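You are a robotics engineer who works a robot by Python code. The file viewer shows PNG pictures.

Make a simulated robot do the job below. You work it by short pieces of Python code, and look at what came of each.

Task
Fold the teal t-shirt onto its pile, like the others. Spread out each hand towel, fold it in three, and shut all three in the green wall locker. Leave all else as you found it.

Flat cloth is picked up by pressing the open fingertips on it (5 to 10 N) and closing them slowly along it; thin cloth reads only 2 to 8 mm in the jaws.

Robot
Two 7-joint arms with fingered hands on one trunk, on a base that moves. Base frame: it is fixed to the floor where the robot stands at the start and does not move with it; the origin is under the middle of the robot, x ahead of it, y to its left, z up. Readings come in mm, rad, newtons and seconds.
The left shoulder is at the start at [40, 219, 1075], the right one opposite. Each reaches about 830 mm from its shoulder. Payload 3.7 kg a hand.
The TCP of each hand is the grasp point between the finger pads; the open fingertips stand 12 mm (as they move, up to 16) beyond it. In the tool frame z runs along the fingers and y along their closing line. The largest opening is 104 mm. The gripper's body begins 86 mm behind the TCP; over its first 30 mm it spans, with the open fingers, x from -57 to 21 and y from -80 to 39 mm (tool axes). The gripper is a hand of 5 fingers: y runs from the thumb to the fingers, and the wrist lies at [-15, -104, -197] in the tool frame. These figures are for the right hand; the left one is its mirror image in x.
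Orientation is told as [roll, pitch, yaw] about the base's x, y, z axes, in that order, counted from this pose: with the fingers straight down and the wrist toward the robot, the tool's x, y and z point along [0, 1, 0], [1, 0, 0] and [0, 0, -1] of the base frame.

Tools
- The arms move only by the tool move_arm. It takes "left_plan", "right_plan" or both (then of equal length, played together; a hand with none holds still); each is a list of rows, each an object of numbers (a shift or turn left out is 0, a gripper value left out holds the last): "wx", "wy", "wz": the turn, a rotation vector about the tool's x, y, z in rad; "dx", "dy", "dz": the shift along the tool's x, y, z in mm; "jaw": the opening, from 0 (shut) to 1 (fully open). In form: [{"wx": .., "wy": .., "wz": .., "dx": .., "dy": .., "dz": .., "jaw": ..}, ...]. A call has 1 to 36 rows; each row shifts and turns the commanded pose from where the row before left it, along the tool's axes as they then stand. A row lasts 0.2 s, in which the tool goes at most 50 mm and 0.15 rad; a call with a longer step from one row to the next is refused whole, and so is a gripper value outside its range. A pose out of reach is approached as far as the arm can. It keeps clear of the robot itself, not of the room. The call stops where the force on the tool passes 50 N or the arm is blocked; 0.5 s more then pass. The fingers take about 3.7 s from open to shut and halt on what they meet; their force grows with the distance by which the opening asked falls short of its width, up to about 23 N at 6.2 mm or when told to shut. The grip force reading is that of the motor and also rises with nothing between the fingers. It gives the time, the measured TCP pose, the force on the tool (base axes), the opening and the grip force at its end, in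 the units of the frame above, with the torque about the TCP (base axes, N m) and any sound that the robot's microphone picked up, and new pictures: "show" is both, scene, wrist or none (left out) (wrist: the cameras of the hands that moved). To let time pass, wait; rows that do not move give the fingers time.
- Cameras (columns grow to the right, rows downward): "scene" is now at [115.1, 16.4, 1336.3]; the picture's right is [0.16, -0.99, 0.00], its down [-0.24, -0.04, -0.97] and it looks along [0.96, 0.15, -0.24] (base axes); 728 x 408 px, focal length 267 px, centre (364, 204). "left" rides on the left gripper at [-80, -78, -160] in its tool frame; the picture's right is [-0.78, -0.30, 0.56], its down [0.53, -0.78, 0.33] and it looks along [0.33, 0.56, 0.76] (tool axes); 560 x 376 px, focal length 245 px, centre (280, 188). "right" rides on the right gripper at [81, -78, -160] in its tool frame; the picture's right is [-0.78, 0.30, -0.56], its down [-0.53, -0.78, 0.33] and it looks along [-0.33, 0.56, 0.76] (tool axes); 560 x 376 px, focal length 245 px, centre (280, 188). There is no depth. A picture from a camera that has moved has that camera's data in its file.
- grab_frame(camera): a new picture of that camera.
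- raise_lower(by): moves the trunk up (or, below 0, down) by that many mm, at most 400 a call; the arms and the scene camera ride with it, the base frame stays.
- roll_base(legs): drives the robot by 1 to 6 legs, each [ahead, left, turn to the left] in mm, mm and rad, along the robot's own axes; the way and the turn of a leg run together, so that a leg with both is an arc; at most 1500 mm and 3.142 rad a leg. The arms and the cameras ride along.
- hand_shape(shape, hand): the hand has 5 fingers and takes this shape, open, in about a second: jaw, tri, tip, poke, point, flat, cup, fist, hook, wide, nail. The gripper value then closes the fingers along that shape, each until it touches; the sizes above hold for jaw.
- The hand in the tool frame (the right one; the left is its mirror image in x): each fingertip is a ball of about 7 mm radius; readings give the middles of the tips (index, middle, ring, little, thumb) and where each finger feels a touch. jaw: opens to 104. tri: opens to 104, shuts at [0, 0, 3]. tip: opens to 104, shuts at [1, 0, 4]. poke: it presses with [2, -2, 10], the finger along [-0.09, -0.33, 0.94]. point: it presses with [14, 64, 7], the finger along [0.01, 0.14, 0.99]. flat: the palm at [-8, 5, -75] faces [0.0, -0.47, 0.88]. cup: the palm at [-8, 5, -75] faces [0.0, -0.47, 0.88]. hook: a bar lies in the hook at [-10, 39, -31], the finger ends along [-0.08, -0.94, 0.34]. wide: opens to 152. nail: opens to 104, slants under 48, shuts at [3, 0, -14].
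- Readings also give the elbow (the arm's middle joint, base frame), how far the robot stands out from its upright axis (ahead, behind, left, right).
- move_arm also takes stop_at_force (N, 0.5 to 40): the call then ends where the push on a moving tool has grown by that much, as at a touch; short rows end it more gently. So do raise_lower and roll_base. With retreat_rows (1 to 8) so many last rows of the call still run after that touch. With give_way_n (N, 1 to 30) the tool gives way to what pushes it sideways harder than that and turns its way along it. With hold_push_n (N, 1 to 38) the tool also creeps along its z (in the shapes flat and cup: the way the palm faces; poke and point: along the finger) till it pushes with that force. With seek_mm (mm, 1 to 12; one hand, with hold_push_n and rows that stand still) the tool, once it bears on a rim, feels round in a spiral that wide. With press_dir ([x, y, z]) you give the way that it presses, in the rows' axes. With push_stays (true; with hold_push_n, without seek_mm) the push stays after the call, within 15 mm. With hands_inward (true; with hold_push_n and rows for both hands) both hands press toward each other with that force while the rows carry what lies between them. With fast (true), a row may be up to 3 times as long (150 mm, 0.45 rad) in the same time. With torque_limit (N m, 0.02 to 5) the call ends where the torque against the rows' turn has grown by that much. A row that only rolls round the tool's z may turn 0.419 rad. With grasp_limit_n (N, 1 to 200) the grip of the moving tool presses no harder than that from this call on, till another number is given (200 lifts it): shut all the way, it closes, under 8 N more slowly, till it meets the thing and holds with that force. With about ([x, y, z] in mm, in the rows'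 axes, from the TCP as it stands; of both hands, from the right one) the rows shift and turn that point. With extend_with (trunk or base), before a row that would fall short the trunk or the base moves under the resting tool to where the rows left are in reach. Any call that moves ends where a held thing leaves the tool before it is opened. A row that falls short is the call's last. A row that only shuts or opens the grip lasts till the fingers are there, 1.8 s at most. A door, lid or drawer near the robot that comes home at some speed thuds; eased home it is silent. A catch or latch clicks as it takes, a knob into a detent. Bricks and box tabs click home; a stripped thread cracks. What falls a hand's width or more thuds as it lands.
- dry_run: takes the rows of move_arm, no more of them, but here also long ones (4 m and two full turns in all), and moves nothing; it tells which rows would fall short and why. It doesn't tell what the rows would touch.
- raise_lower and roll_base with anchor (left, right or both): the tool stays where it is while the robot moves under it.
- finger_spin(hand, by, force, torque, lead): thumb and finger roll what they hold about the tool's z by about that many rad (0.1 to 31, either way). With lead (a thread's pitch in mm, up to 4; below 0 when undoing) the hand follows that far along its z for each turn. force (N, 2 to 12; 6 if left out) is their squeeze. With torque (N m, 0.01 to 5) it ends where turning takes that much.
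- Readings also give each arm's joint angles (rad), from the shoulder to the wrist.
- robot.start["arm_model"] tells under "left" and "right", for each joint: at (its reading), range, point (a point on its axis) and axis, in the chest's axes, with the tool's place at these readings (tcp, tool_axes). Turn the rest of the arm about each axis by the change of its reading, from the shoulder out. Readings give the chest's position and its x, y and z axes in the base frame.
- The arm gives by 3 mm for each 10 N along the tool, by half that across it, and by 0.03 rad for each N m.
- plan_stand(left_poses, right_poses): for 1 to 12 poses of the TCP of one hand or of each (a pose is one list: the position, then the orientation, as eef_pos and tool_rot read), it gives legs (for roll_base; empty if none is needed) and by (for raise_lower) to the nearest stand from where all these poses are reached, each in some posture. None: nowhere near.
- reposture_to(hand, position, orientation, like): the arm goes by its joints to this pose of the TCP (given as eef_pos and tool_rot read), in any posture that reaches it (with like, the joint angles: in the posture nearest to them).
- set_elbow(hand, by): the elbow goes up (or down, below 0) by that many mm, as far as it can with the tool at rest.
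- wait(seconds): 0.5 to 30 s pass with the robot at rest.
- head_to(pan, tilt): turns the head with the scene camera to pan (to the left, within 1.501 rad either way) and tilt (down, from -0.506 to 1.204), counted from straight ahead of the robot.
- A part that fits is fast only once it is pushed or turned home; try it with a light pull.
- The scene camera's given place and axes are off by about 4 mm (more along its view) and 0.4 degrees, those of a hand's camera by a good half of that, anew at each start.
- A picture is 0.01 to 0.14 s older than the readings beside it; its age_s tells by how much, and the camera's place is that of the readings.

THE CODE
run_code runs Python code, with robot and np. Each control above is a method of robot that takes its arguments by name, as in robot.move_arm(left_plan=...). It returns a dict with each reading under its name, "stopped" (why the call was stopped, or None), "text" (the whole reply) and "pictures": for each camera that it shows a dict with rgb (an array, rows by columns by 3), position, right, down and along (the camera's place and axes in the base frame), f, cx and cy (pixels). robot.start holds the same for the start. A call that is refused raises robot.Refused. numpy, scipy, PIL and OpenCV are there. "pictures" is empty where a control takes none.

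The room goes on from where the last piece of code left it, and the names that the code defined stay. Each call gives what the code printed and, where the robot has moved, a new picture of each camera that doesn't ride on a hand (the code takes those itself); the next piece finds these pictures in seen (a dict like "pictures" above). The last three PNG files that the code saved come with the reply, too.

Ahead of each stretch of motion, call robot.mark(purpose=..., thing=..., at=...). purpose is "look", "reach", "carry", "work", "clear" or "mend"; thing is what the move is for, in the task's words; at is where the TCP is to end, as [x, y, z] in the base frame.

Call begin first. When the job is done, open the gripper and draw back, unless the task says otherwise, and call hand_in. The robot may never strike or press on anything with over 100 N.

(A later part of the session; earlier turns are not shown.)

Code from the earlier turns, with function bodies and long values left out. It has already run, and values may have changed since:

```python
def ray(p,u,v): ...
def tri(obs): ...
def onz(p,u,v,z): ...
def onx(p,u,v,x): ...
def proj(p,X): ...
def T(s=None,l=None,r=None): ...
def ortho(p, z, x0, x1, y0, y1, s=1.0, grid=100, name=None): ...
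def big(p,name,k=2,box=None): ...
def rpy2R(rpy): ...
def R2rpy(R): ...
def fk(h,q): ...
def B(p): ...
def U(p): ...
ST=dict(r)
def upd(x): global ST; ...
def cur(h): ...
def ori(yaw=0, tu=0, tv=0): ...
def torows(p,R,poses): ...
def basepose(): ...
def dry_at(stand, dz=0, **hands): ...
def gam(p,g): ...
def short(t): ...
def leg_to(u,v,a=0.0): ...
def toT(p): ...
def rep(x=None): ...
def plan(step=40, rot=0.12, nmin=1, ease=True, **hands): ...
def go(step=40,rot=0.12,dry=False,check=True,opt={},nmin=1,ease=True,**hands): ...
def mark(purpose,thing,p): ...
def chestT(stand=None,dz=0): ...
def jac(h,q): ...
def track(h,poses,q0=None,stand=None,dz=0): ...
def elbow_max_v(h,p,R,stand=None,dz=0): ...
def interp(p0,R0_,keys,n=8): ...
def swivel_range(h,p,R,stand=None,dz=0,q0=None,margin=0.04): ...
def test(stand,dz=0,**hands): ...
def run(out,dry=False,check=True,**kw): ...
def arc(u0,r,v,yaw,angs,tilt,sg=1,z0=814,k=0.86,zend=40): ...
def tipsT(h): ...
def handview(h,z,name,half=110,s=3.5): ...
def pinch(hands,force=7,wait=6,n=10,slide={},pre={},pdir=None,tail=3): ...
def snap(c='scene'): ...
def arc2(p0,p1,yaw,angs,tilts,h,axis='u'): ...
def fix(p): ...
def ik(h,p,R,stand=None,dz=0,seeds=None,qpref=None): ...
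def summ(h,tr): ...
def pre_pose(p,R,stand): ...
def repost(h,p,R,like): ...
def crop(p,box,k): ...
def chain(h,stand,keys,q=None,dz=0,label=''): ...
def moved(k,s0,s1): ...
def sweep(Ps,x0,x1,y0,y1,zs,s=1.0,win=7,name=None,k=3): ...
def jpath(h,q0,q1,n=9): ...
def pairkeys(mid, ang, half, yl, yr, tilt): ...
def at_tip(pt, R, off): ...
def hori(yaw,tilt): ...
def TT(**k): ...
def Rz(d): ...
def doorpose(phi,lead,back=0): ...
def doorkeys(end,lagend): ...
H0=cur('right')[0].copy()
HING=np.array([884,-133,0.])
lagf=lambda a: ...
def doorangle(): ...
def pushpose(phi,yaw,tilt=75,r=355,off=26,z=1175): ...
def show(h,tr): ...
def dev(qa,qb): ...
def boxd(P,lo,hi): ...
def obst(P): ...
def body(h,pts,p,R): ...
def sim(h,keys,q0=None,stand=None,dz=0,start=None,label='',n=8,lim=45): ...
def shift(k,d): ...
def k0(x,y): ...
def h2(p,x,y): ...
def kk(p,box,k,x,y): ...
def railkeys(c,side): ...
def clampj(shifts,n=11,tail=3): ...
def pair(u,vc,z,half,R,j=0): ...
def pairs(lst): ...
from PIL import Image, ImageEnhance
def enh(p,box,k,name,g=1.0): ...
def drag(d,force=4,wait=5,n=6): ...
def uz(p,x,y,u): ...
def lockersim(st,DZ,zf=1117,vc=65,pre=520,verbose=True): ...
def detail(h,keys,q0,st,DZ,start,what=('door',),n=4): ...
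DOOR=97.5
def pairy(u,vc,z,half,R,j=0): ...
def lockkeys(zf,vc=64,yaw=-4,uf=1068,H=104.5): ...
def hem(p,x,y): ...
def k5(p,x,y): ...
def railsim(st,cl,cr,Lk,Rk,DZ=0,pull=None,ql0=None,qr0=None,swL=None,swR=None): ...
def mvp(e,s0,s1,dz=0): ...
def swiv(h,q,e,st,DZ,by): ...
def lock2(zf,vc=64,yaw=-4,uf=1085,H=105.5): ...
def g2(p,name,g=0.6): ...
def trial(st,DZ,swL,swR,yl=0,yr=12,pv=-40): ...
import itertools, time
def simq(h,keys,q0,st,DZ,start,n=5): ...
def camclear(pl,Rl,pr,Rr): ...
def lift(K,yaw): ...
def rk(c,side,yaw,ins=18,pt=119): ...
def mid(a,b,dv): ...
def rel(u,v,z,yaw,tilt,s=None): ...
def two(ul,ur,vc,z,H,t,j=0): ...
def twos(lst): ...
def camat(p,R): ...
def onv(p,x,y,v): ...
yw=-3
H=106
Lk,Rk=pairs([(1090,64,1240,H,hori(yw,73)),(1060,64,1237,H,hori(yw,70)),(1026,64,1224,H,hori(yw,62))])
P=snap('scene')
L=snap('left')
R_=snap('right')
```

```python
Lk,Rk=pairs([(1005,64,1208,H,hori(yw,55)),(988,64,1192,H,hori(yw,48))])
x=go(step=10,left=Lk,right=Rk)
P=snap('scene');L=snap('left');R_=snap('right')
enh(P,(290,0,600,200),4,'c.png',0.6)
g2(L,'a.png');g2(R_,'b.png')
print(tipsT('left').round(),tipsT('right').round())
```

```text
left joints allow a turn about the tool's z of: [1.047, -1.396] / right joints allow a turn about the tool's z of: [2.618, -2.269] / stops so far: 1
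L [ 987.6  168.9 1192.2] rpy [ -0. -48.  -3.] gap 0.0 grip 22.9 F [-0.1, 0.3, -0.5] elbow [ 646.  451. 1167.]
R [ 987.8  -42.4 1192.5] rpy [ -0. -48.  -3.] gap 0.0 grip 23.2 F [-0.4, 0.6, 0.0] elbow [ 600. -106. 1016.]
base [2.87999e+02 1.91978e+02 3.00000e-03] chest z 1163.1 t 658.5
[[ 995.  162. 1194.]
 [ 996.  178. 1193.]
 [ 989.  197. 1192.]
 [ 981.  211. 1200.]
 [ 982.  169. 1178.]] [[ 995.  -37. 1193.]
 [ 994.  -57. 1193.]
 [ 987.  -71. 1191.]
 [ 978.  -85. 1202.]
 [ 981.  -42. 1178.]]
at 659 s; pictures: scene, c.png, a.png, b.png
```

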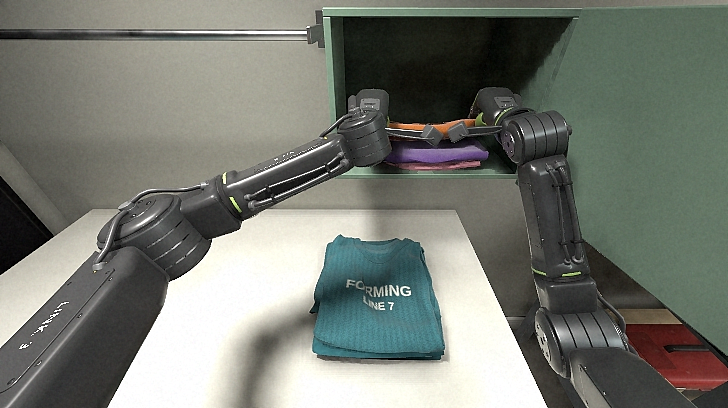

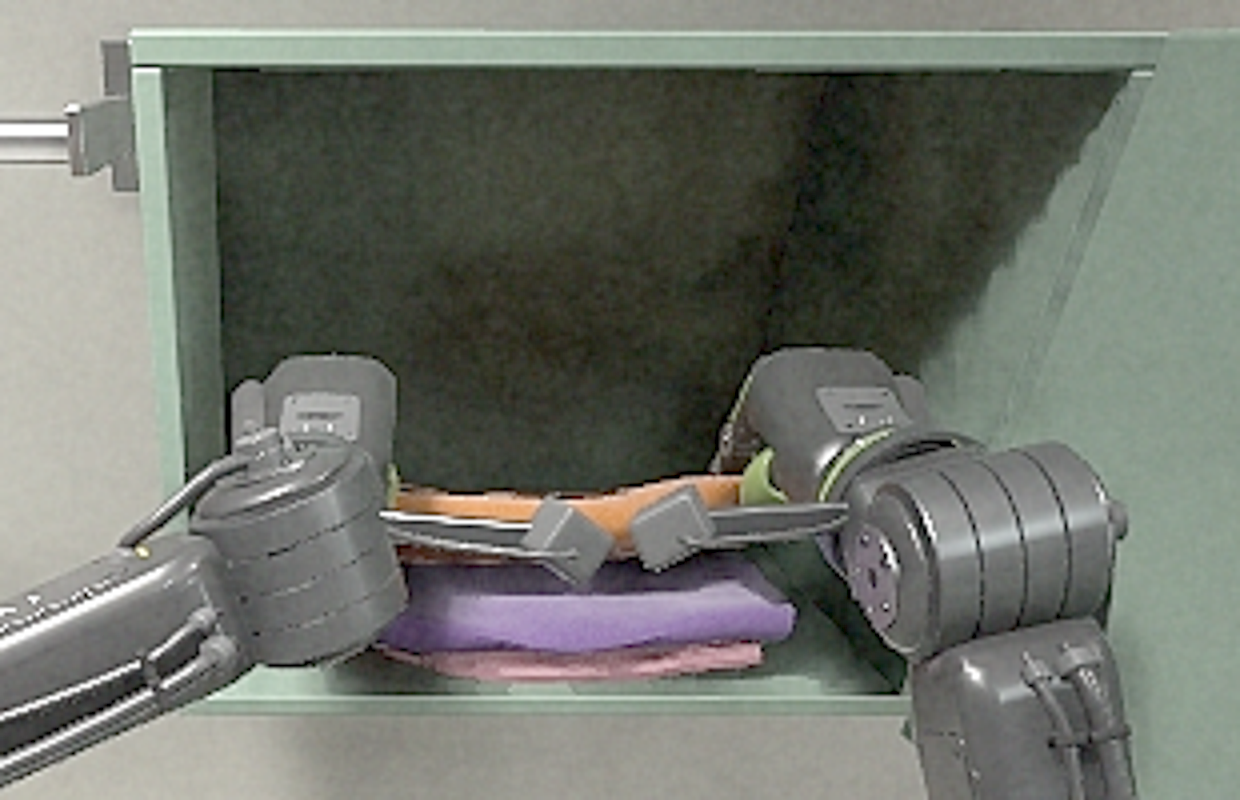

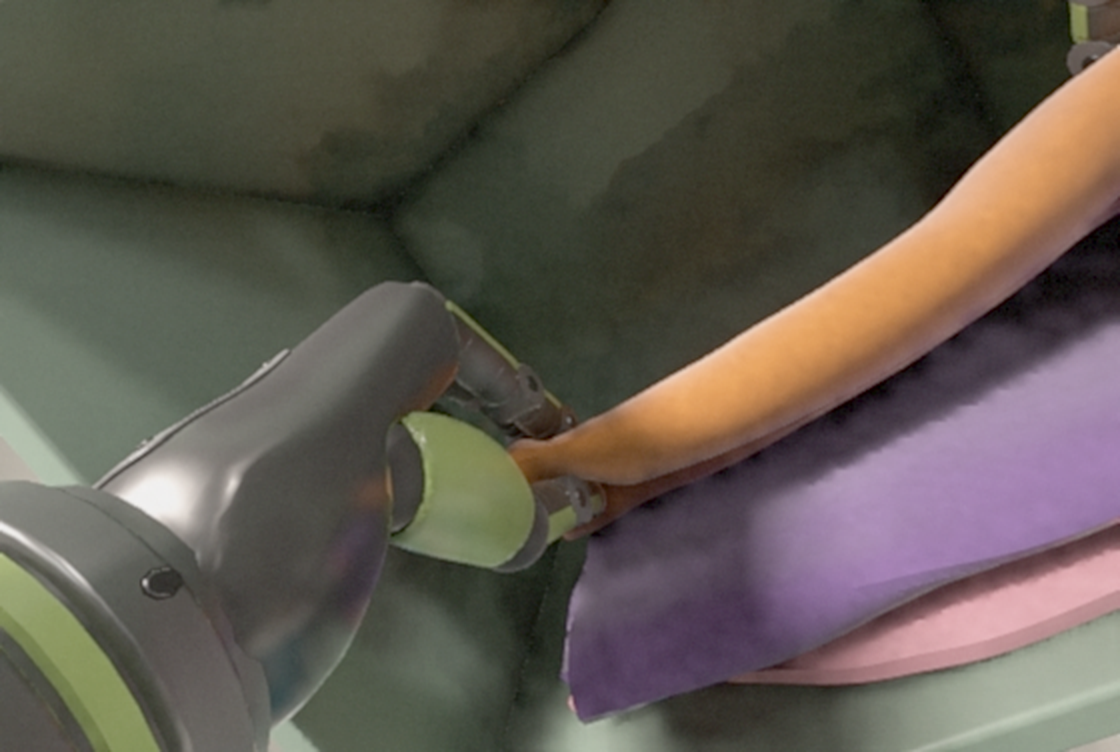

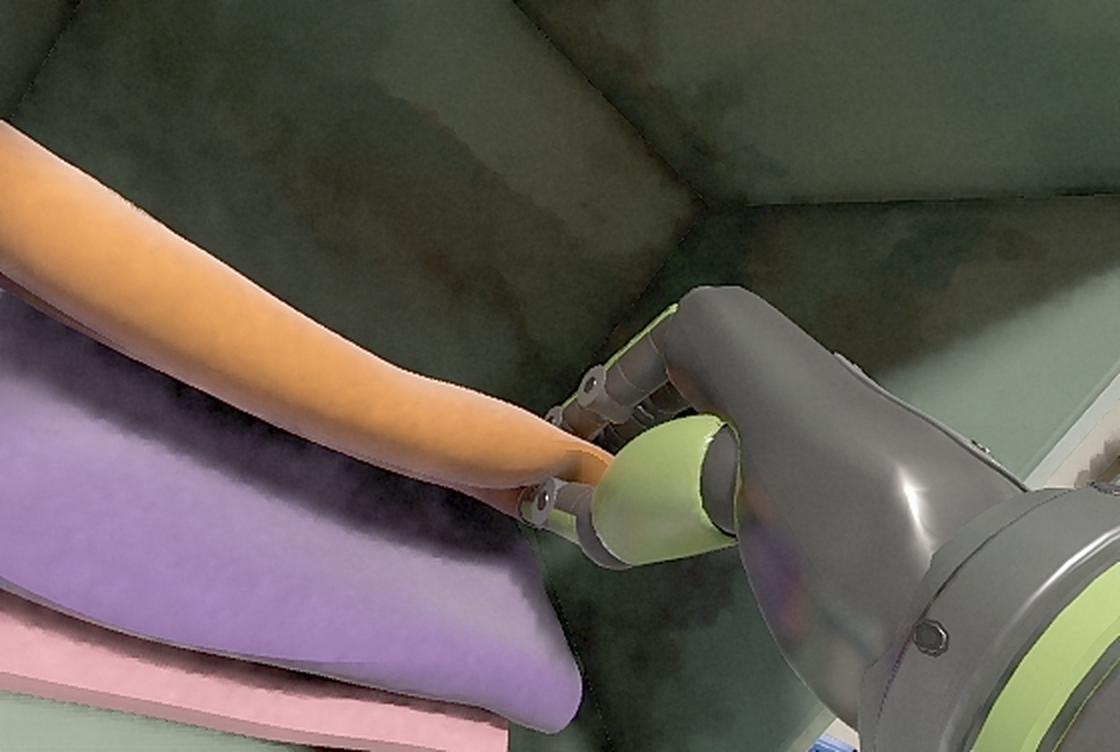

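```python
Lk,Rk=pairs([(983,64,1193,H,hori(yw,48),0.18),(964,64,1194,H,hori(yw,49),0.32),(932,64,1195,H,hori(yw,53),0.34),(905,66,1197,H,hori(yw,57),0.36)])
sim('right',Rk,lim=40);sim('left',Lk,lim=40)
mark('clear','orange hand towel',Rk[-1][0])
x=go(step=8,nmin=10,ease=False,left=Lk,right=Rk)
P=snap('scene');L=snap('left');R_=snap('right')
enh(P,(290,0,600,200),4,'c.png',0.6)
g2(L,'a.png');g2(R_,'b.png')
```

```text
right err 0.002 margins [1.94 0.67 2.35 0.49 2.77 0.84 2.66] q_end [ 0.78  0.32 -0.17  2.02  0.03 -1.15  0.34] elbow end [ 556. -122.  964.] max v -107.0 min z 964.0
       near: {'door': (-7, 'fore'), 'lockR': (13, 'fing')}
   left err 0.002 margins [1.41 0.57 1.24 0.75 2.71 0.59 1.66] q_end [ 1.51  0.28 -1.32  1.76 -0.05 -1.41  1.34] elbow end [ 637.  480. 1149.] max v 480.0 min z 1149.0
       near: {'lockL': (14, 'knuck')}
    left joints allow a turn about the tool's z of: [1.396, -1.396] / right joints allow a turn about the tool's z of: [1.571, -4.014] / stops so far: 1
L [ 905.   172.2 1196.5] rpy [  0. -57.  -3.] gap 37.4 grip 0.0 F [0.1, 0.3, -0.3] elbow [ 640.  482. 1148.]
R [ 905.3  -40.3 1196.6] rpy [ -0. -57.  -3.] gap 36.9 grip 0.0 F [-0.5, 0.3, 0.2] elbow [ 558. -125.  964.]
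base [2.88002e+02 1.92078e+02 3.00000e-03] chest z 1161.9 t 661.5
at 661 s; pictures: scene, c.png, a.png, b.png
```

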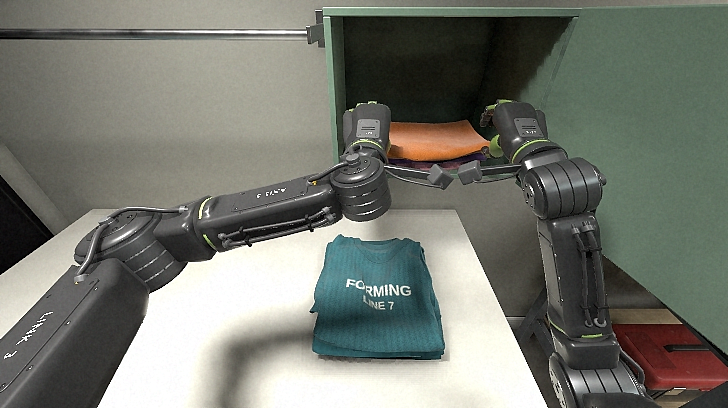

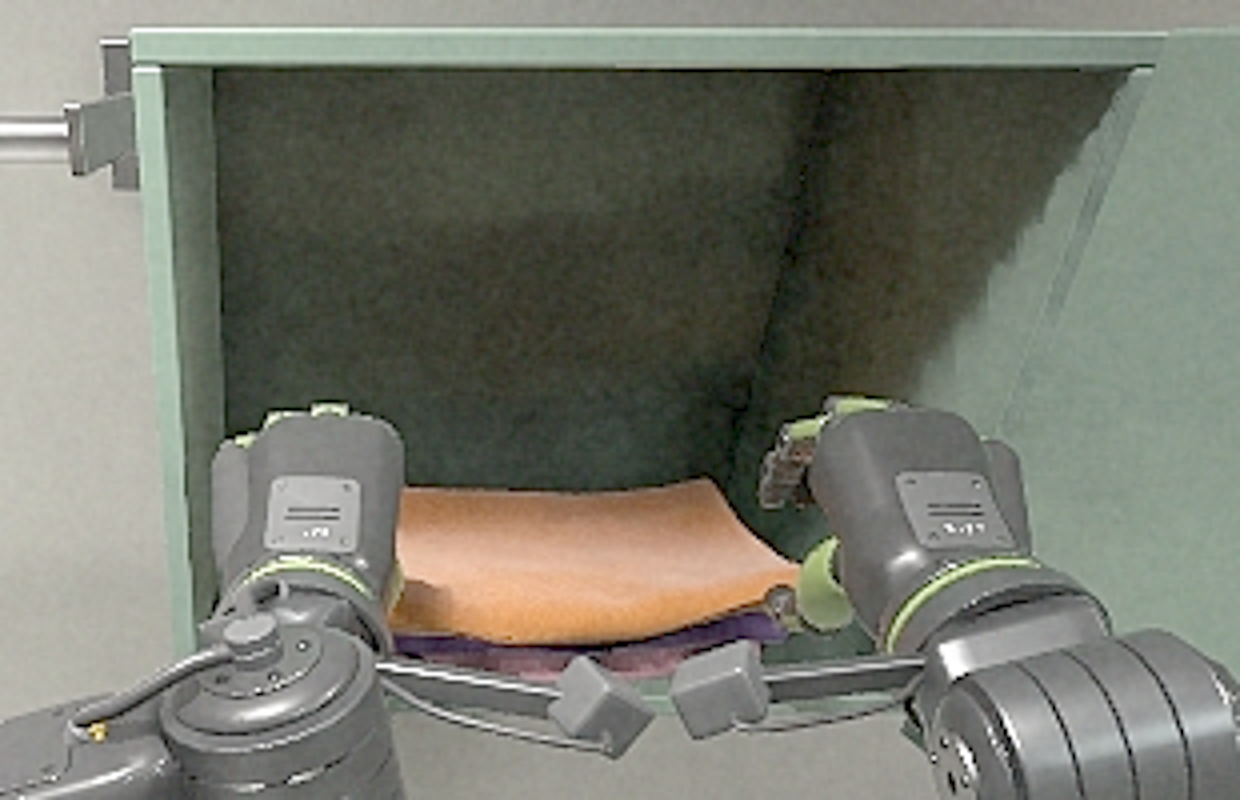

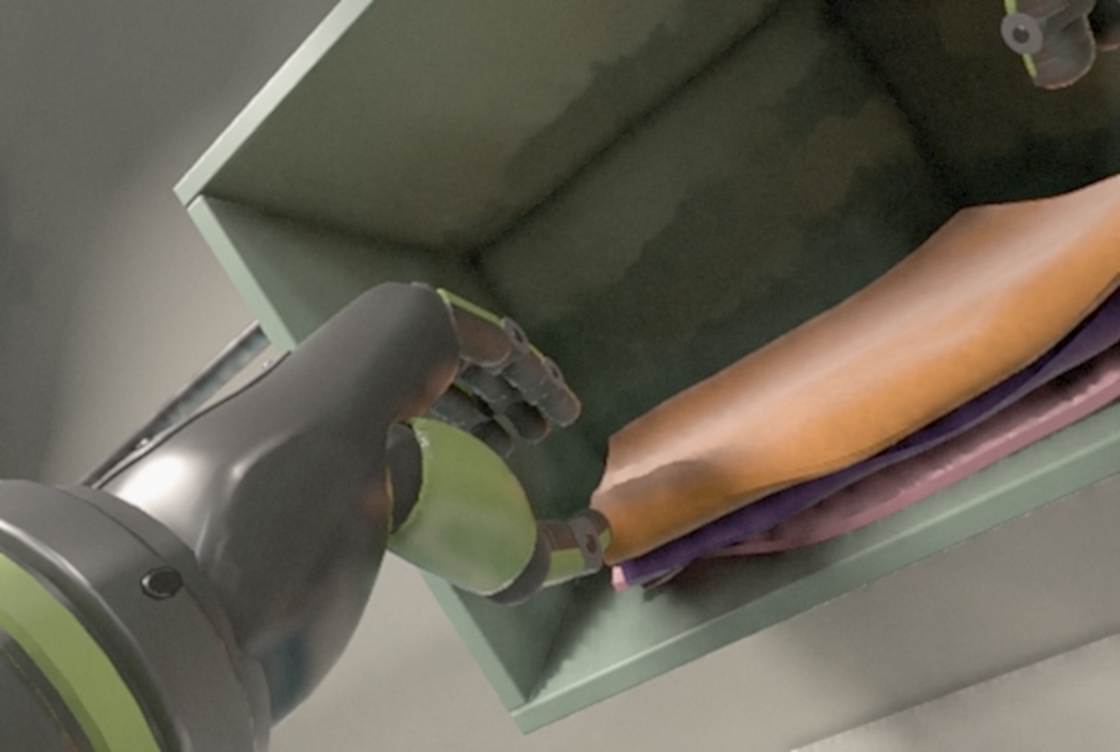

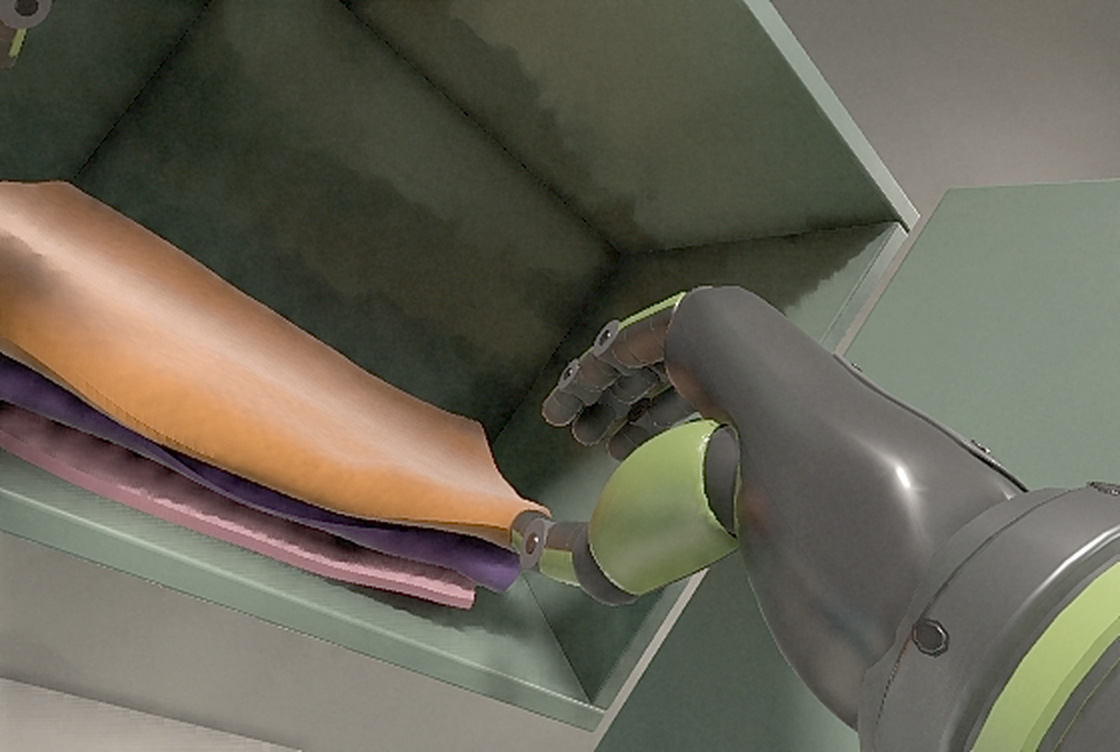

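```python
bx=(290,0,600,200)
print('orange rear-right',tri([h2(R_,480,421),h2(L,962,209),kk(P,bx,4,708,478)]))
print('orange rear-left',tri([h2(R_,68,181),h2(L,610,436)]))
print('pink front-right',tri([h2(R_,473,600),kk(P,bx,4,762,655)]))
for z in (1160,1168,1176): print(z,'orange front mid',onz(P,*kk(P,bx,4,550,644)[1:],z).round(),onz(R_,*h2(R_,170,452)[1:],z).round(),onz(L,*h2(L,900,442)[1:],z).round())
for z in (1119,1125): print(z,'pink front mid',onz(R_,*h2(R_,150,512)[1:],z).round(),onz(L,*h2(L,850,528)[1:],z).round())
print('floor front edge',onz(R_,*h2(R_,150,550)[1:],1117).round(),onz(R_,*h2(R_,590,703)[1:],1117).round(),onz(L,*h2(L,528,703)[1:],1117).round(),onz(L,*h2(L,900,523)[1:],1117).round())
print(DOOR,HING,H0)
```

```text
orange rear-right (array([1066.6,  -55. , 1180.6]), [1.9, 3.0, 1.0])
orange rear-left (array([1066.3,  196.9, 1177.6]), [1.6, 1.6])
pink front-right (array([ 917. ,  -49. , 1132.7]), [0.7, 0.7])
1160 orange front mid [ 875.   75. 1160.] [ 866.   66. 1160.] [ 870.   78. 1160.]
1168 orange front mid [ 859.   79. 1168.] [ 848.   64. 1168.] [ 850.   81. 1168.]
1176 orange front mid [ 842.   83. 1176.] [ 830.   61. 1176.] [ 830.   84. 1176.]
1119 pink front mid [ 914.   66. 1119.] [ 923.   99. 1119.]
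1125 pink front mid [ 903.   65. 1125.] [ 911.  100. 1125.]
floor front edge [ 899.   59. 1117.] [ 903. -119. 1117.] [ 910.  252. 1117.] [ 915.   85. 1117.]
97.5 [ 884. -133.    0.] [ 847.029463    228.42339812 1200.        ]
at 661 s; pictures: none, as the robot has not moved
```

```python
L2,R2=pairs([(868,72,1198,H,hori(yw,66),0.25),(838,92,1200,108,hori(0,78),0.1)])
sim('right',R2,lim=40);sim('left',L2,lim=40)
Lo,Ro=L,R_
x=go(step=22,left=L2,right=R2)
P=snap('scene');L=snap('left');R_=snap('right')
enh(P,(340,100,520,190),8,'c.png',0.6)
g2(L,'a.png');g2(R_,'b.png')
```

```text
right err 0.001 margins [1.6  0.68 2.39 0.25 2.65 0.88 2.56] q_end [ 0.45  0.28 -0.14  2.27 -0.21 -0.72  0.44] elbow end [ 480. -111.  896.] max v -111.0 min z 896.0
       near: {'door': (6, 'fore'), 'lockR': (20, 'fing'), 'table': (28, 'upper')}
   left err 0.001 margins [1.47 0.68 1.07 0.48 2.3  0.4  1.54] q_end [ 1.42  0.37 -1.5   2.03 -0.56 -1.61  1.47] elbow end [ 627.  508. 1118.] max v 508.0 min z 1118.0
       near: {'lockL': (16, 'fing')}
    left joints allow a turn about the tool's z of: [2.094, -1.571] / right joints allow a turn about the tool's z of: [0.349, -5.411] / stops so far: 1
L [ 837.8  200.3 1200.1] rpy [ -0. -78.   1.] gap 10.1 grip 0.2 F [-0.2, 0.5, -0.6] elbow [ 631.  507. 1123.]
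R [ 838.1  -15.9 1200.1] rpy [  1. -78.  -1.] gap 10.8 grip 0.1 F [-0.3, 0.0, -0.1] elbow [ 480. -111.  897.]
base [2.87999e+02 1.91978e+02 3.00000e-03] chest z 1163.2 t 663.4
at 663 s; pictures: scene, c.png, a.png, b.png
```

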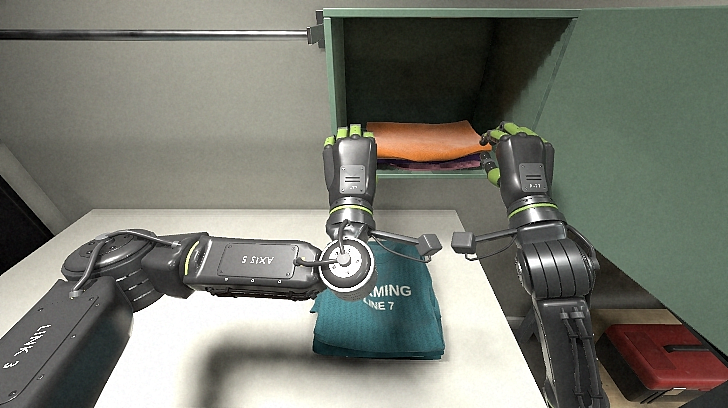

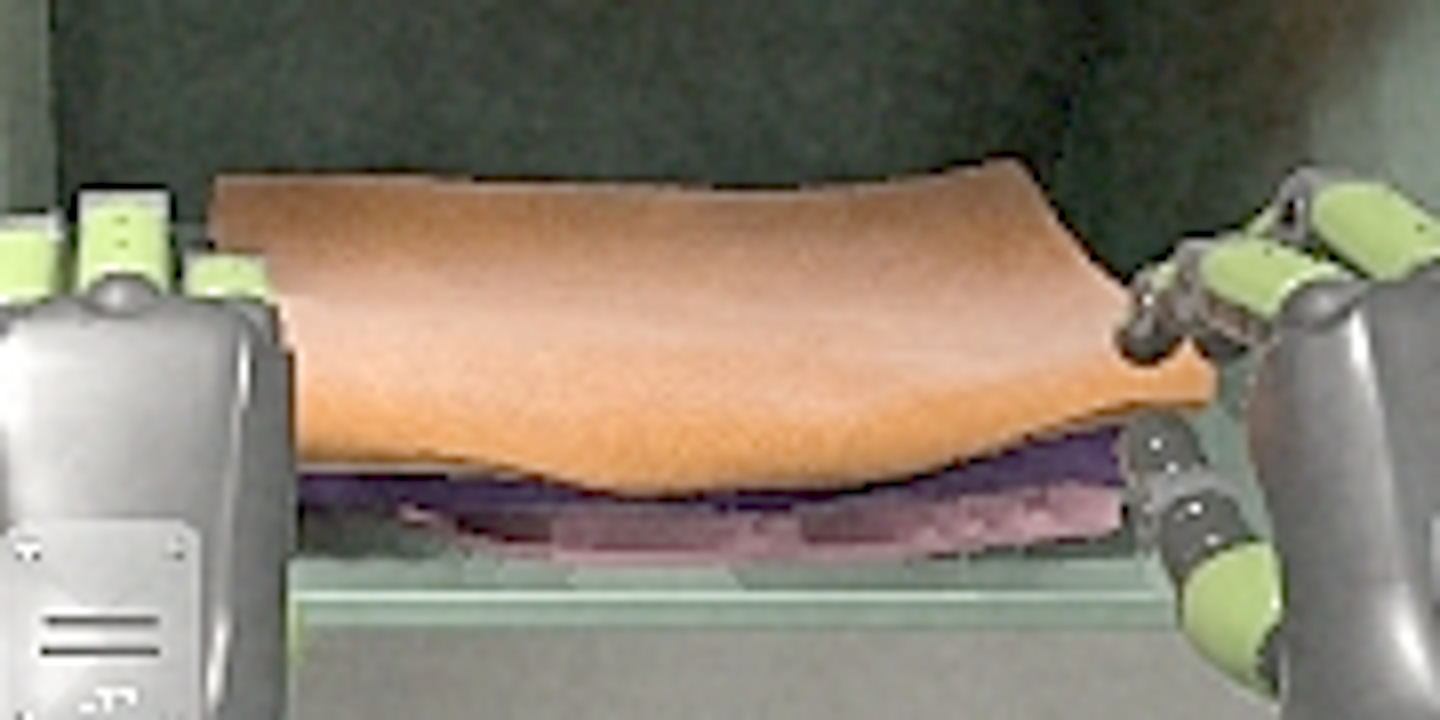

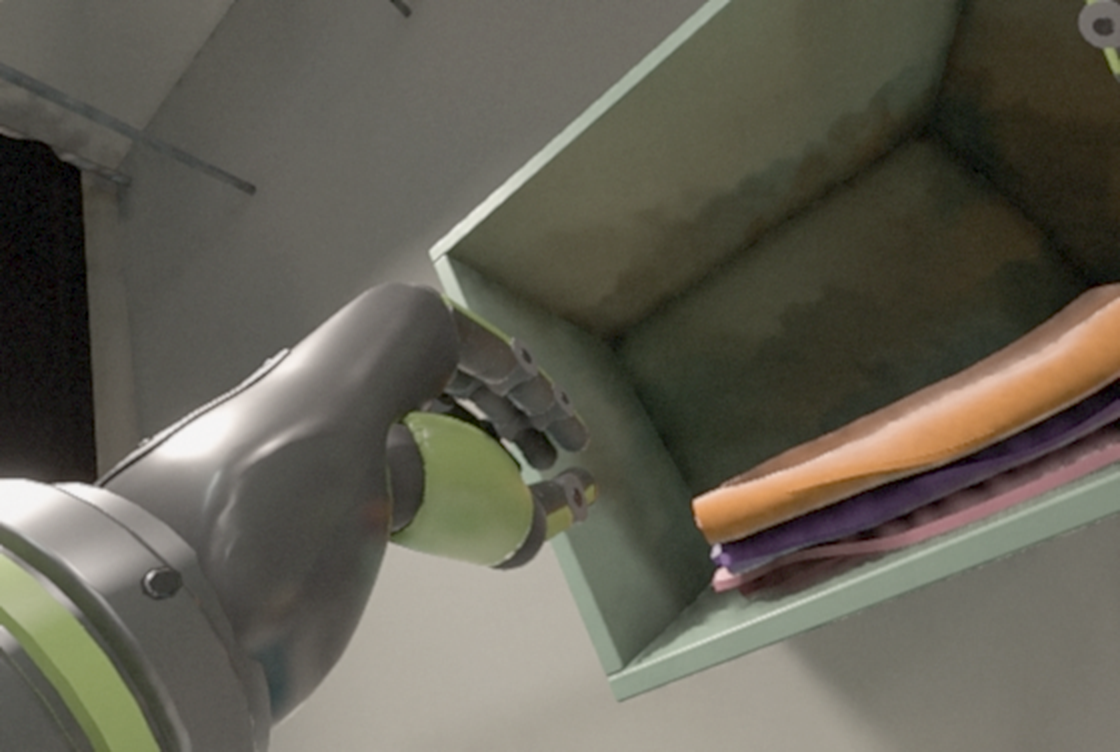

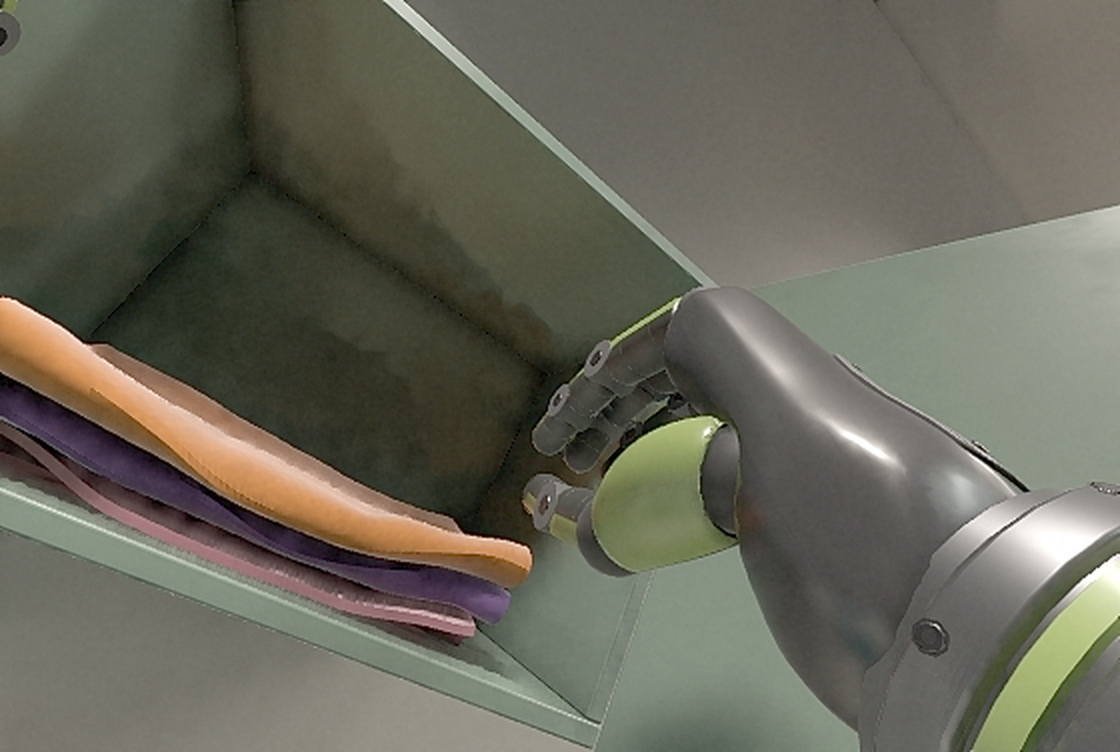

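```python
bx=(340,100,520,190)
def cross(camA,ptsA,camB,ptB):
    # point on ray B whose projection in A lies on polyline ptsA (2x px)
    A=np.array(ptsA,float); best=None
    for u in np.arange(860,980,1.0):
        X=onx(camB,*ptB,u); q=proj(camA,X)*2+0.5
        if not(A[0,0]<=q[0]<=A[-1,0]): continue
        d=abs(np.interp(q[0],A[:,0],A[:,1])-q[1])
        if best is None or d<best[0]: best=(round(d,1),X.round())
    return best
orR=[(0,373),(100,425),(180,472),(230,501),(300,531),(380,556),(450,568),(510,588)]
orL=[(712,543),(780,522),(860,492),(940,463),(1020,428),(1120,378)]
for xy in [(400,468),(550,478),(660,496),(800,490),(900,478),(1050,428),(1200,404)]:
    pb=kk(P,bx,8,*xy)[1:]; print('orange',xy,cross(R_,orR,P,pb),cross(L,orL,P,pb))
flR=[(0,478),(200,562),(400,645),(590,722)];flL=[(622,668),(800,596),(1000,516),(1120,468)]
for xy in [(400,596),(660,596),(900,596),(1100,596)]:
    pb=kk(P,bx,8,*xy)[1:]; print('floor',xy,cross(R_,flR,P,pb),cross(L,flL,P,pb))
pkR=[(0,437),(60,478),(110,520),(200,558),(300,595),(400,622),(470,637)]
for xy in [(560,558),(700,563),(900,558),(1100,530)]:
    pb=kk(P,bx,8,*xy)[1:]; print('pink',xy,cross(R_,pkR,P,pb))
print('orange FR',tri([h2(R_,530,570),kk(P,bx,8,1213,385)]),'FL',tri([h2(L,697,515),h2(Lo,600,530)]))
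```

```text
orange (400, 468) (np.float64(0.0), array([ 924.,  143., 1143.])) (np.float64(0.4), array([ 919.,  144., 1146.]))
orange (550, 478) (np.float64(0.5), array([ 927.,  103., 1139.])) (np.float64(0.3), array([ 920.,  104., 1142.]))
orange (660, 496) (np.float64(0.4), array([ 920.,   74., 1137.])) (np.float64(0.1), array([ 912.,   76., 1141.]))
orange (800, 490) (np.float64(0.5), array([ 922.,   37., 1138.])) (np.float64(0.4), array([ 915.,   39., 1141.]))
orange (900, 478) (np.float64(0.2), array([ 923.,   10., 1141.])) (np.float64(67.6), array([ 881.,   25., 1161.]))
orange (1050, 428) (np.float64(0.2), array([ 937.,  -32., 1149.])) None
orange (1200, 404) (np.float64(5.0), array([ 951.,  -77., 1150.])) None
floor (400, 596) (np.float64(46.7), array([ 941.,  140., 1095.])) (np.float64(0.5), array([ 897.,  144., 1119.]))
floor (660, 596) (np.float64(0.3), array([ 906.,   74., 1115.])) (np.float64(0.3), array([ 899.,   75., 1118.]))
floor (900, 596) (np.float64(0.2), array([ 909.,    9., 1113.])) None
floor (1100, 596) (np.float64(0.5), array([ 912.,  -46., 1112.])) None
pink (560, 558) (np.float64(0.4), array([ 934.,   96., 1111.]))
pink (700, 563) (np.float64(0.3), array([ 930.,   58., 1112.]))
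pink (900, 558) (np.float64(0.0), array([ 925.,    5., 1116.]))
pink (1100, 530) (np.float64(0.3), array([ 929.,  -49., 1123.]))
orange FR (array([ 926.1,  -68.9, 1165.6]), [1.7, 1.7]) FL (array([ 923.1,  186.2, 1164.3]), [1.9, 1.9])
at 663 s; pictures: none, as the robot has not moved
```

```python
s0=basepose()
def outer(phi,yaw,r=362,off=-15,z=1340,tilt=80): return (HING+Rz(phi)@np.array([off,r,0])+[0,0,z],hori(yaw,tilt),0.0)
def doorplan():
    app=[(np.array([545,-15,1262.]),hori(22,79),0.0),(np.array([462,-120,1322.]),hori(42,80),0.0),(np.array([450,-200,1340.]),hori(48,80),0.0),(np.array([482,-236,1340.]),hori(50,80),0.0),(np.array([522,-220,1340.]),hori(50,80),0.0)]
    arc=[outer(p,y) for p,y in ((97,50),(85,47),(70,42),(55,35),(40,28),(25,20),(12,14),(0,10))]
    return app,arc
app,arc=doorplan()
for st in [(75,230,0.0),(90,230,0.0),(75,170,0.0),(60,200,0.0)]:
    print('==',st)
    DOOR=97.5
    q,e=sim('right',app,stand=st,start=mvp(cur('right'),s0,st),label='app',lim=70)
    r=simq('right',arc,q,st,0,e); print('   arc',r['m'].round(2),round(r['err'],3),r['q'].round(2),r['E'].round(),{k:round(v) for k,v in r['w'].items() if v<70 and k!='door'})
    lrest=rel(520,215,1060,0,55,st); sim('left',[lrest],stand=st,start=mvp(cur('left'),s0,st),label='rest',lim=70)
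```

```text
== (75, 230, 0.0)
app   right err 0.002 margins [0.   0.75 0.95 0.14 1.8  0.94 1.19] q_end [-1.15  1.58  1.52  1.33  0.26  1.02  1.72] elbow end [ 135. -306. 1171.] max v -95.0 min z 903.0
       near: {'door': (-3, 'fing')}
   arc [0.   0.   1.05 0.37 0.04 1.   1.29] 0.442 [-1.15  2.57  1.3   1.47  2.79  0.66 -1.02] [ 369. -145. 1271.] {'lockL': 45, 'lockT': 42}
rest   left err 0.0 margins [1.56 0.85 1.02 0.15 2.34 0.39 1.33] q_end [ 1.26  1.13 -1.55  2.36 -0.34 -1.24  1.68] elbow end [ 260.  729. 1119.] max v 729.0 min z 1107.0
       near: {}
== (90, 230, 0.0)
app   right err 0.001 margins [0.   0.75 0.93 0.1  1.73 0.95 1.17] q_end [-1.15  1.53  1.54  1.38  0.24  1.01  1.74] elbow end [ 137. -306. 1166.] max v -96.0 min z 903.0
       near: {'door': (-3, 'fing')}
   arc [0.   0.   1.03 0.32 0.02 1.01 1.27] 0.409 [-1.15  2.57  1.31  1.49  2.8   0.68 -1.05] [ 384. -145. 1272.] {'lockL': 45, 'lockT': 42}
rest   left err 0.0 margins [1.56 0.85 1.02 0.15 2.34 0.39 1.33] q_end [ 1.26  1.13 -1.55  2.36 -0.34 -1.24  1.68] elbow end [ 275.  729. 1119.] max v 729.0 min z 1107.0
       near: {}
== (75, 170, 0.0)
app   right err 0.002 margins [0.   0.73 0.94 0.07 1.67 1.15 1.25] q_end [-1.15  1.54  1.52  1.58  0.3   0.82  1.65] elbow end [ 124. -366. 1166.] max v -148.0 min z 902.0
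       near: {'door': (-3, 'fing')}
   arc [0.   0.   1.04 0.32 0.01 1.07 1.36] 0.58 [-1.15  2.57  1.33  1.53  2.81  0.66 -1.07] [ 369. -205. 1272.] {'lockL': 45, 'lockT': 42}
rest   left err 0.0 margins [1.56 0.85 1.02 0.15 2.34 0.39 1.33] q_end [ 1.26  1.13 -1.55  2.36 -0.34 -1.24  1.68] elbow end [ 260.  669. 1119.] max v 669.0 min z 1107.0
       near: {}
== (60, 200, 0.0)
app   right err 0.002 margins [0.   0.74 0.97 0.15 1.81 1.04 1.25] q_end [-1.15  1.6   1.5   1.42  0.3   0.93  1.66] elbow end [ 126. -335. 1174.] max v -121.0 min z 903.0
       near: {'door': (-3, 'fing')}
   arc [0.   0.   1.06 0.4  0.05 1.1  1.35] 0.543 [-1.15  2.57  1.31  1.48  2.79  0.64 -1.03] [ 354. -175. 1272.] {'lockL': 45, 'lockT': 42}
rest   left err 0.0 margins [1.56 0.85 1.02 0.15 2.34 0.39 1.33] q_end [ 1.26  1.13 -1.55  2.36 -0.34 -1.24  1.68] elbow end [ 245.  699. 1119.] max v 699.0 min z 1107.0
       near: {}
at 663 s; pictures: none, as the robot has not moved
```

```python
def doorclear(p,R,phi,tr):
    global DOOR
    d0=DOOR; DOOR=phi
    L_,r,nm=body('right',tr[1],p,R); d=obst(L_)['door']-r; DOOR=d0
    keep=[i for i,n in enumerate(nm) if n not in('fing',)]
    i=keep[int(np.argmin(d[keep]))]; return round(float(d[i])),nm[i]
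def doorplan(y0,z=1340,tilt=82):
    app=[(np.array([505,-30,1285.]),hori(y0*0.4,80),0.0),(np.array([455,-150,1332.]),hori(y0*0.8,tilt),0.0),(np.array([458,-210,z]),hori(y0,tilt),0.0),(np.array([490,-228,z]),hori(y0,tilt),0.0),(np.array([520,-214,z]),hori(y0,tilt),0.0)]
    ph=(97,85,70,55,40,25,12,0)
    arc=[outer(p,8+(y0-8)*min(1,p/70),z=z,tilt=tilt) for p in ph]
    return app,arc,ph
for st,y0,sw in [((30,330,0.0),20,0),((30,330,0.0),20,75),((30,330,0.0),30,0),((35,290,0.0),25,0),((35,290,0.0),25,75),((40,380,0.0),25,0)]:
    print('==',st,y0,sw); app,arc,ph=doorplan(y0)
    e=mvp(cur('right'),s0,st); q0=ST['right_joint angles']
    if sw: q0,_=swiv('right',q0,e,st,0,sw)
    q,e=sim('right',app,q0=q0,stand=st,start=e,label='app',lim=70)
    r=simq('right',arc,q,st,0,e); print('   arc',r['m'].round(2),round(r['err'],3),r['q'].round(2),r['E'].round(),{k:round(v) for k,v in r['w'].items() if v<70 and k!='door'})
    tr=track('right',arc,q0=q,stand=st); print('   ',[doorclear(a[0],a[1],p,t) for a,p,t in zip(arc,ph,tr)])
```

```text
== (30, 330, 0.0) 20 0
app   right err 0.002 margins [0.65 0.77 1.5  0.18 0.34 1.27 1.92] q_end [ 0.38  1.26  0.42  1.38  2.52 -0.64 -1.08] elbow end [ 120. -193. 1086.] max v 0.0 min z 905.0
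       near: {'door': (11, 'fing')}
   arc [1.26 0.45 1.34 0.36 0.01 1.36 1.53] 0.002 [ 1.66  0.05 -1.14  0.39  1.73  0.31 -0.6 ] [ 386.  114. 1200.] {'lockL': 46, 'lockT': 44}
    [(11, 'thumb'), (19, 'thumb'), (27, 'thumb'), (22, 'thumb'), (20, 'thumb'), (19, 'thumb'), (20, 'thumb'), (19, 'thumb')]
== (30, 330, 0.0) 20 75
app   right err 0.001 margins [0.   1.06 0.96 0.18 2.46 1.14 1.39] q_end [-1.14  1.5   1.51  1.38  0.27  0.58  1.47] elbow end [  69. -206. 1162.] max v -111.0 min z 985.0
       near: {'door': (11, 'fing')}
   arc [0.   0.   1.05 0.47 0.16 1.15 1.54] 0.368 [-1.15  2.57  1.21  1.27  2.63  0.59 -0.81] [ 325.  -46. 1270.] {'lockL': 46, 'lockT': 44}
    [(11, 'thumb'), (19, 'thumb'), (27, 'thumb'), (22, 'thumb'), (20, 'thumb'), (19, 'thumb'), (20, 'thumb'), (19, 'thumb')]
== (30, 330, 0.0) 30 0
app   right err 0.001 margins [0.   0.77 0.98 0.19 1.63 1.11 1.33] q_end [-1.15  1.6   1.5   1.16  0.27  0.86  1.57] elbow end [  97. -205. 1174.] max v -2.0 min z 905.0
       near: {'door': (16, 'fing')}
   arc [0.   0.   1.07 0.55 0.24 1.16 1.44] 0.368 [-1.15  2.57  1.21  1.27  2.63  0.59 -0.81] [ 325.  -46. 1270.] {'lockL': 46, 'lockT': 44}
    [(17, 'thumb'), (25, 'thumb'), (23, 'thumb'), (20, 'thumb'), (19, 'thumb'), (19, 'thumb'), (20, 'thumb'), (19, 'thumb')]
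== (35, 290, 0.0) 25 0
app   right err 0.002 margins [0.79 0.76 1.57 0.15 0.39 1.26 2.  ] q_end [ 0.38  1.21  0.44  1.48  2.48 -0.65 -1.  ] elbow end [ 130. -229. 1075.] max v -36.0 min z 904.0
       near: {'door': (13, 'fing')}
   arc [1.29 0.38 1.3  0.32 0.   1.31 1.54] 0.002 [ 1.68 -0.03 -1.24  0.36  1.91  0.36 -0.7 ] [ 389.   99. 1206.] {'lockL': 46, 'lockT': 44}
    [(14, 'thumb'), (22, 'thumb'), (25, 'thumb'), (21, 'thumb'), (19, 'thumb'), (19, 'thumb'), (20, 'thumb'), (19, 'thumb')]
== (35, 290, 0.0) 25 75
app   right err 0.001 margins [0.   1.07 0.96 0.15 2.36 1.14 1.38] q_end [-1.14  1.49  1.51  1.48  0.29  0.58  1.47] elbow end [  71. -246. 1160.] max v -148.0 min z 984.0
       near: {'door': (13, 'fing')}
   arc [0.   0.   1.06 0.44 0.13 1.13 1.54] 0.428 [-1.15  2.57  1.24  1.34  2.68  0.62 -0.89] [ 330.  -85. 1270.] {'lockL': 46, 'lockT': 44}
    [(14, 'thumb'), (22, 'thumb'), (25, 'thumb'), (21, 'thumb'), (19, 'thumb'), (19, 'thumb'), (20, 'thumb'), (19, 'thumb')]
== (40, 380, 0.0) 25 0
app   right err 0.001 margins [0.   0.79 0.95 0.2  1.7  1.05 1.3 ] q_end [-1.15  1.6   1.52  1.02  0.21  0.91  1.6 ] elbow end [ 108. -155. 1175.] max v 43.0 min z 906.0
       near: {'door': (13, 'fing')}
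   arc [0.   0.01 1.04 0.56 0.29 1.12 1.41] 0.268 [-1.15  2.56  1.17  1.2   2.56  0.58 -0.71] [ 333.    2. 1270.] {'lockL': 46, 'lockT': 44}
    [(14, 'thumb'), (22, 'thumb'), (25, 'thumb'), (21, 'thumb'), (19, 'thumb'), (19, 'thumb'), (20, 'thumb'), (19, 'thumb')]
at 663 s; pictures: none, as the robot has not moved
```

```python
def doorplan(y0,z=1362,tilt=100,ye=6):
    app=[(np.array([520,-10,1275.]),hori(y0*0.3,(78+tilt)/2),0.0),(np.array([462,-140,z-15.]),hori(y0*0.8,tilt),0.0),(np.array([460,-207,z]),hori(y0,tilt),0.0),(np.array([490,-226,z]),hori(y0,tilt),0.0),(np.array([518,-214,z]),hori(y0,tilt),0.0)]
    ph=(97,85,70,55,40,25,12,0)
    arc=[outer(p,ye+(y0-ye)*min(1,p/70),z=z,tilt=tilt) for p in ph]
    return app,arc,ph
res=[]
for u,v,a,DZ,y0,tilt in itertools.product((20,45),(260,330),(0.0,),(0,65),(14,22),(95,108)):
    st=(u,v,a); app,arc,ph=doorplan(y0,tilt=tilt)
    e=mvp(cur('right'),s0,st,DZ)
    r0=simq('right',app,ST['right_joint angles'],st,DZ,e,n=6); r=simq('right',arc,r0['q'],st,DZ,r0['e'],n=3)
    tr=track('right',arc,q0=r0['q'],stand=st,dz=DZ); dc=min(doorclear(a_[0],a_[1],p,t) for a_,p,t in zip(arc,ph,tr))
    m=np.minimum(r0['m'],r['m'])
    res.append((float(m.min().round(2)),int(m.argmin()),float(m[3].round(2)),round(max(r0['err'],r['err']),3),st,DZ,y0,tilt,round(r0['w']['door']),dc,r0['q'].round(1).tolist(),r['q'].round(1).tolist()))
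for r in sorted(res,key=lambda r:-r[0])[:16]: print(r)
```

```text
(0.23, 3, 0.23, np.float64(0.078), (20, 330, 0.0), 65, 22, 95, 19, (5, 'thumb'), [-0.3, 1.5, 0.4, 1.3, 0.8, 0.8, 0.9], [1.5, 0.0, -1.0, 0.4, 1.4, 0.6, -0.4])
(0.22, 3, 0.22, np.float64(0.079), (20, 330, 0.0), 65, 14, 95, 14, (0, 'thumb'), [-0.1, 1.3, 0.5, 1.5, 0.7, 0.6, 0.9], [1.4, -0.1, -0.0, 0.4, 0.0, 0.5, -0.1])
(0.18, 3, 0.18, np.float64(0.002), (45, 330, 0.0), 65, 22, 95, 19, (5, 'thumb'), [-0.5, 1.4, 0.8, 1.4, 0.7, 0.8, 1.0], [1.5, 0.0, -1.0, 0.4, 1.3, 0.6, -0.4])
(0.17, 3, 0.17, np.float64(0.002), (45, 330, 0.0), 65, 14, 95, 14, (0, 'thumb'), [-0.4, 1.3, 0.7, 1.6, 0.6, 0.6, 0.9], [1.4, -0.1, -0.0, 0.4, 0.0, 0.5, -0.1])
(0.16, 3, 0.16, np.float64(0.119), (20, 260, 0.0), 0, 14, 95, 14, (0, 'thumb'), [-0.1, 1.4, 0.5, 1.7, 1.1, 0.3, 0.5], [1.6, -0.1, -1.1, 0.3, 1.5, 0.6, -0.5])
(0.13, 1, 0.19, np.float64(0.196), (20, 260, 0.0), 0, 22, 108, 19, (1, 'thumb'), [0.4, 1.1, 0.2, 1.6, 0.5, 0.5, 0.9], [1.5, -0.3, 0.4, 0.2, -0.3, 0.7, -0.1])
(0.12, 1, 0.18, np.float64(0.108), (20, 260, 0.0), 65, 22, 95, 19, (5, 'thumb'), [-0.1, 1.3, 0.4, 1.6, 0.6, 0.5, 0.9], [1.4, -0.3, 0.3, 0.3, -0.2, 0.5, -0.2])
(0.12, 1, 0.12, np.float64(0.122), (45, 260, 0.0), 0, 22, 108, 19, (1, 'thumb'), [0.2, 1.1, 0.3, 1.7, 0.5, 0.5, 0.9], [1.5, -0.3, 0.2, 0.2, -0.1, 0.7, -0.2])
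(0.11, 1, 0.2, np.float64(0.191), (20, 260, 0.0), 65, 22, 108, 19, (1, 'thumb'), [0.3, 1.0, 0.3, 1.6, 0.3, 0.6, 1.0], [1.4, -0.3, 0.5, 0.2, -0.5, 0.8, -0.1])
(0.1, 1, 0.19, np.float64(0.196), (20, 260, 0.0), 0, 14, 108, 15, (-4, 'thumb'), [0.4, 1.0, 0.3, 1.7, 0.4, 0.3, 0.8], [1.5, -0.3, 0.3, 0.2, -0.3, 0.7, -0.1])
(0.1, 3, 0.1, np.float64(0.17), (20, 330, 0.0), 0, 14, 108, 15, (-4, 'thumb'), [0.4, 1.2, 0.2, 1.4, 0.5, 0.6, 0.9], [1.5, -0.1, 0.1, 0.4, -0.1, 0.6, -0.0])
(0.1, 3, 0.1, np.float64(0.174), (20, 330, 0.0), 0, 22, 108, 19, (1, 'thumb'), [0.5, 1.3, -0.0, 1.3, 0.6, 0.7, 1.0], [1.4, -0.1, -0.0, 0.4, 0.1, 0.6, -0.1])
(0.1, 3, 0.1, np.float64(0.163), (20, 330, 0.0), 65, 14, 108, 15, (-4, 'thumb'), [0.3, 1.0, 0.3, 1.4, 0.3, 0.6, 1.0], [1.4, -0.2, 0.1, 0.4, -0.2, 0.7, -0.0])
(0.1, 3, 0.1, np.float64(0.164), (20, 330, 0.0), 65, 22, 108, 19, (1, 'thumb'), [0.4, 1.1, 0.2, 1.3, 0.4, 0.8, 1.1], [1.4, -0.1, 0.1, 0.4, -0.1, 0.7, -0.0])
(0.1, 3, 0.1, np.float64(0.031), (45, 260, 0.0), 65, 22, 95, 19, (5, 'thumb'), [-0.3, 1.3, 0.7, 1.7, 0.6, 0.5, 0.9], [1.4, -0.3, 0.2, 0.3, -0.1, 0.5, -0.2])
(0.1, 1, 0.16, np.float64(0.118), (45, 260, 0.0), 65, 22, 108, 19, (1, 'thumb'), [0.2, 1.0, 0.4, 1.7, 0.3, 0.6, 1.0], [1.4, -0.3, 0.2, 0.2, -0.2, 0.8, -0.1])
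at 663 s; pictures: none, as the robot has not moved
```

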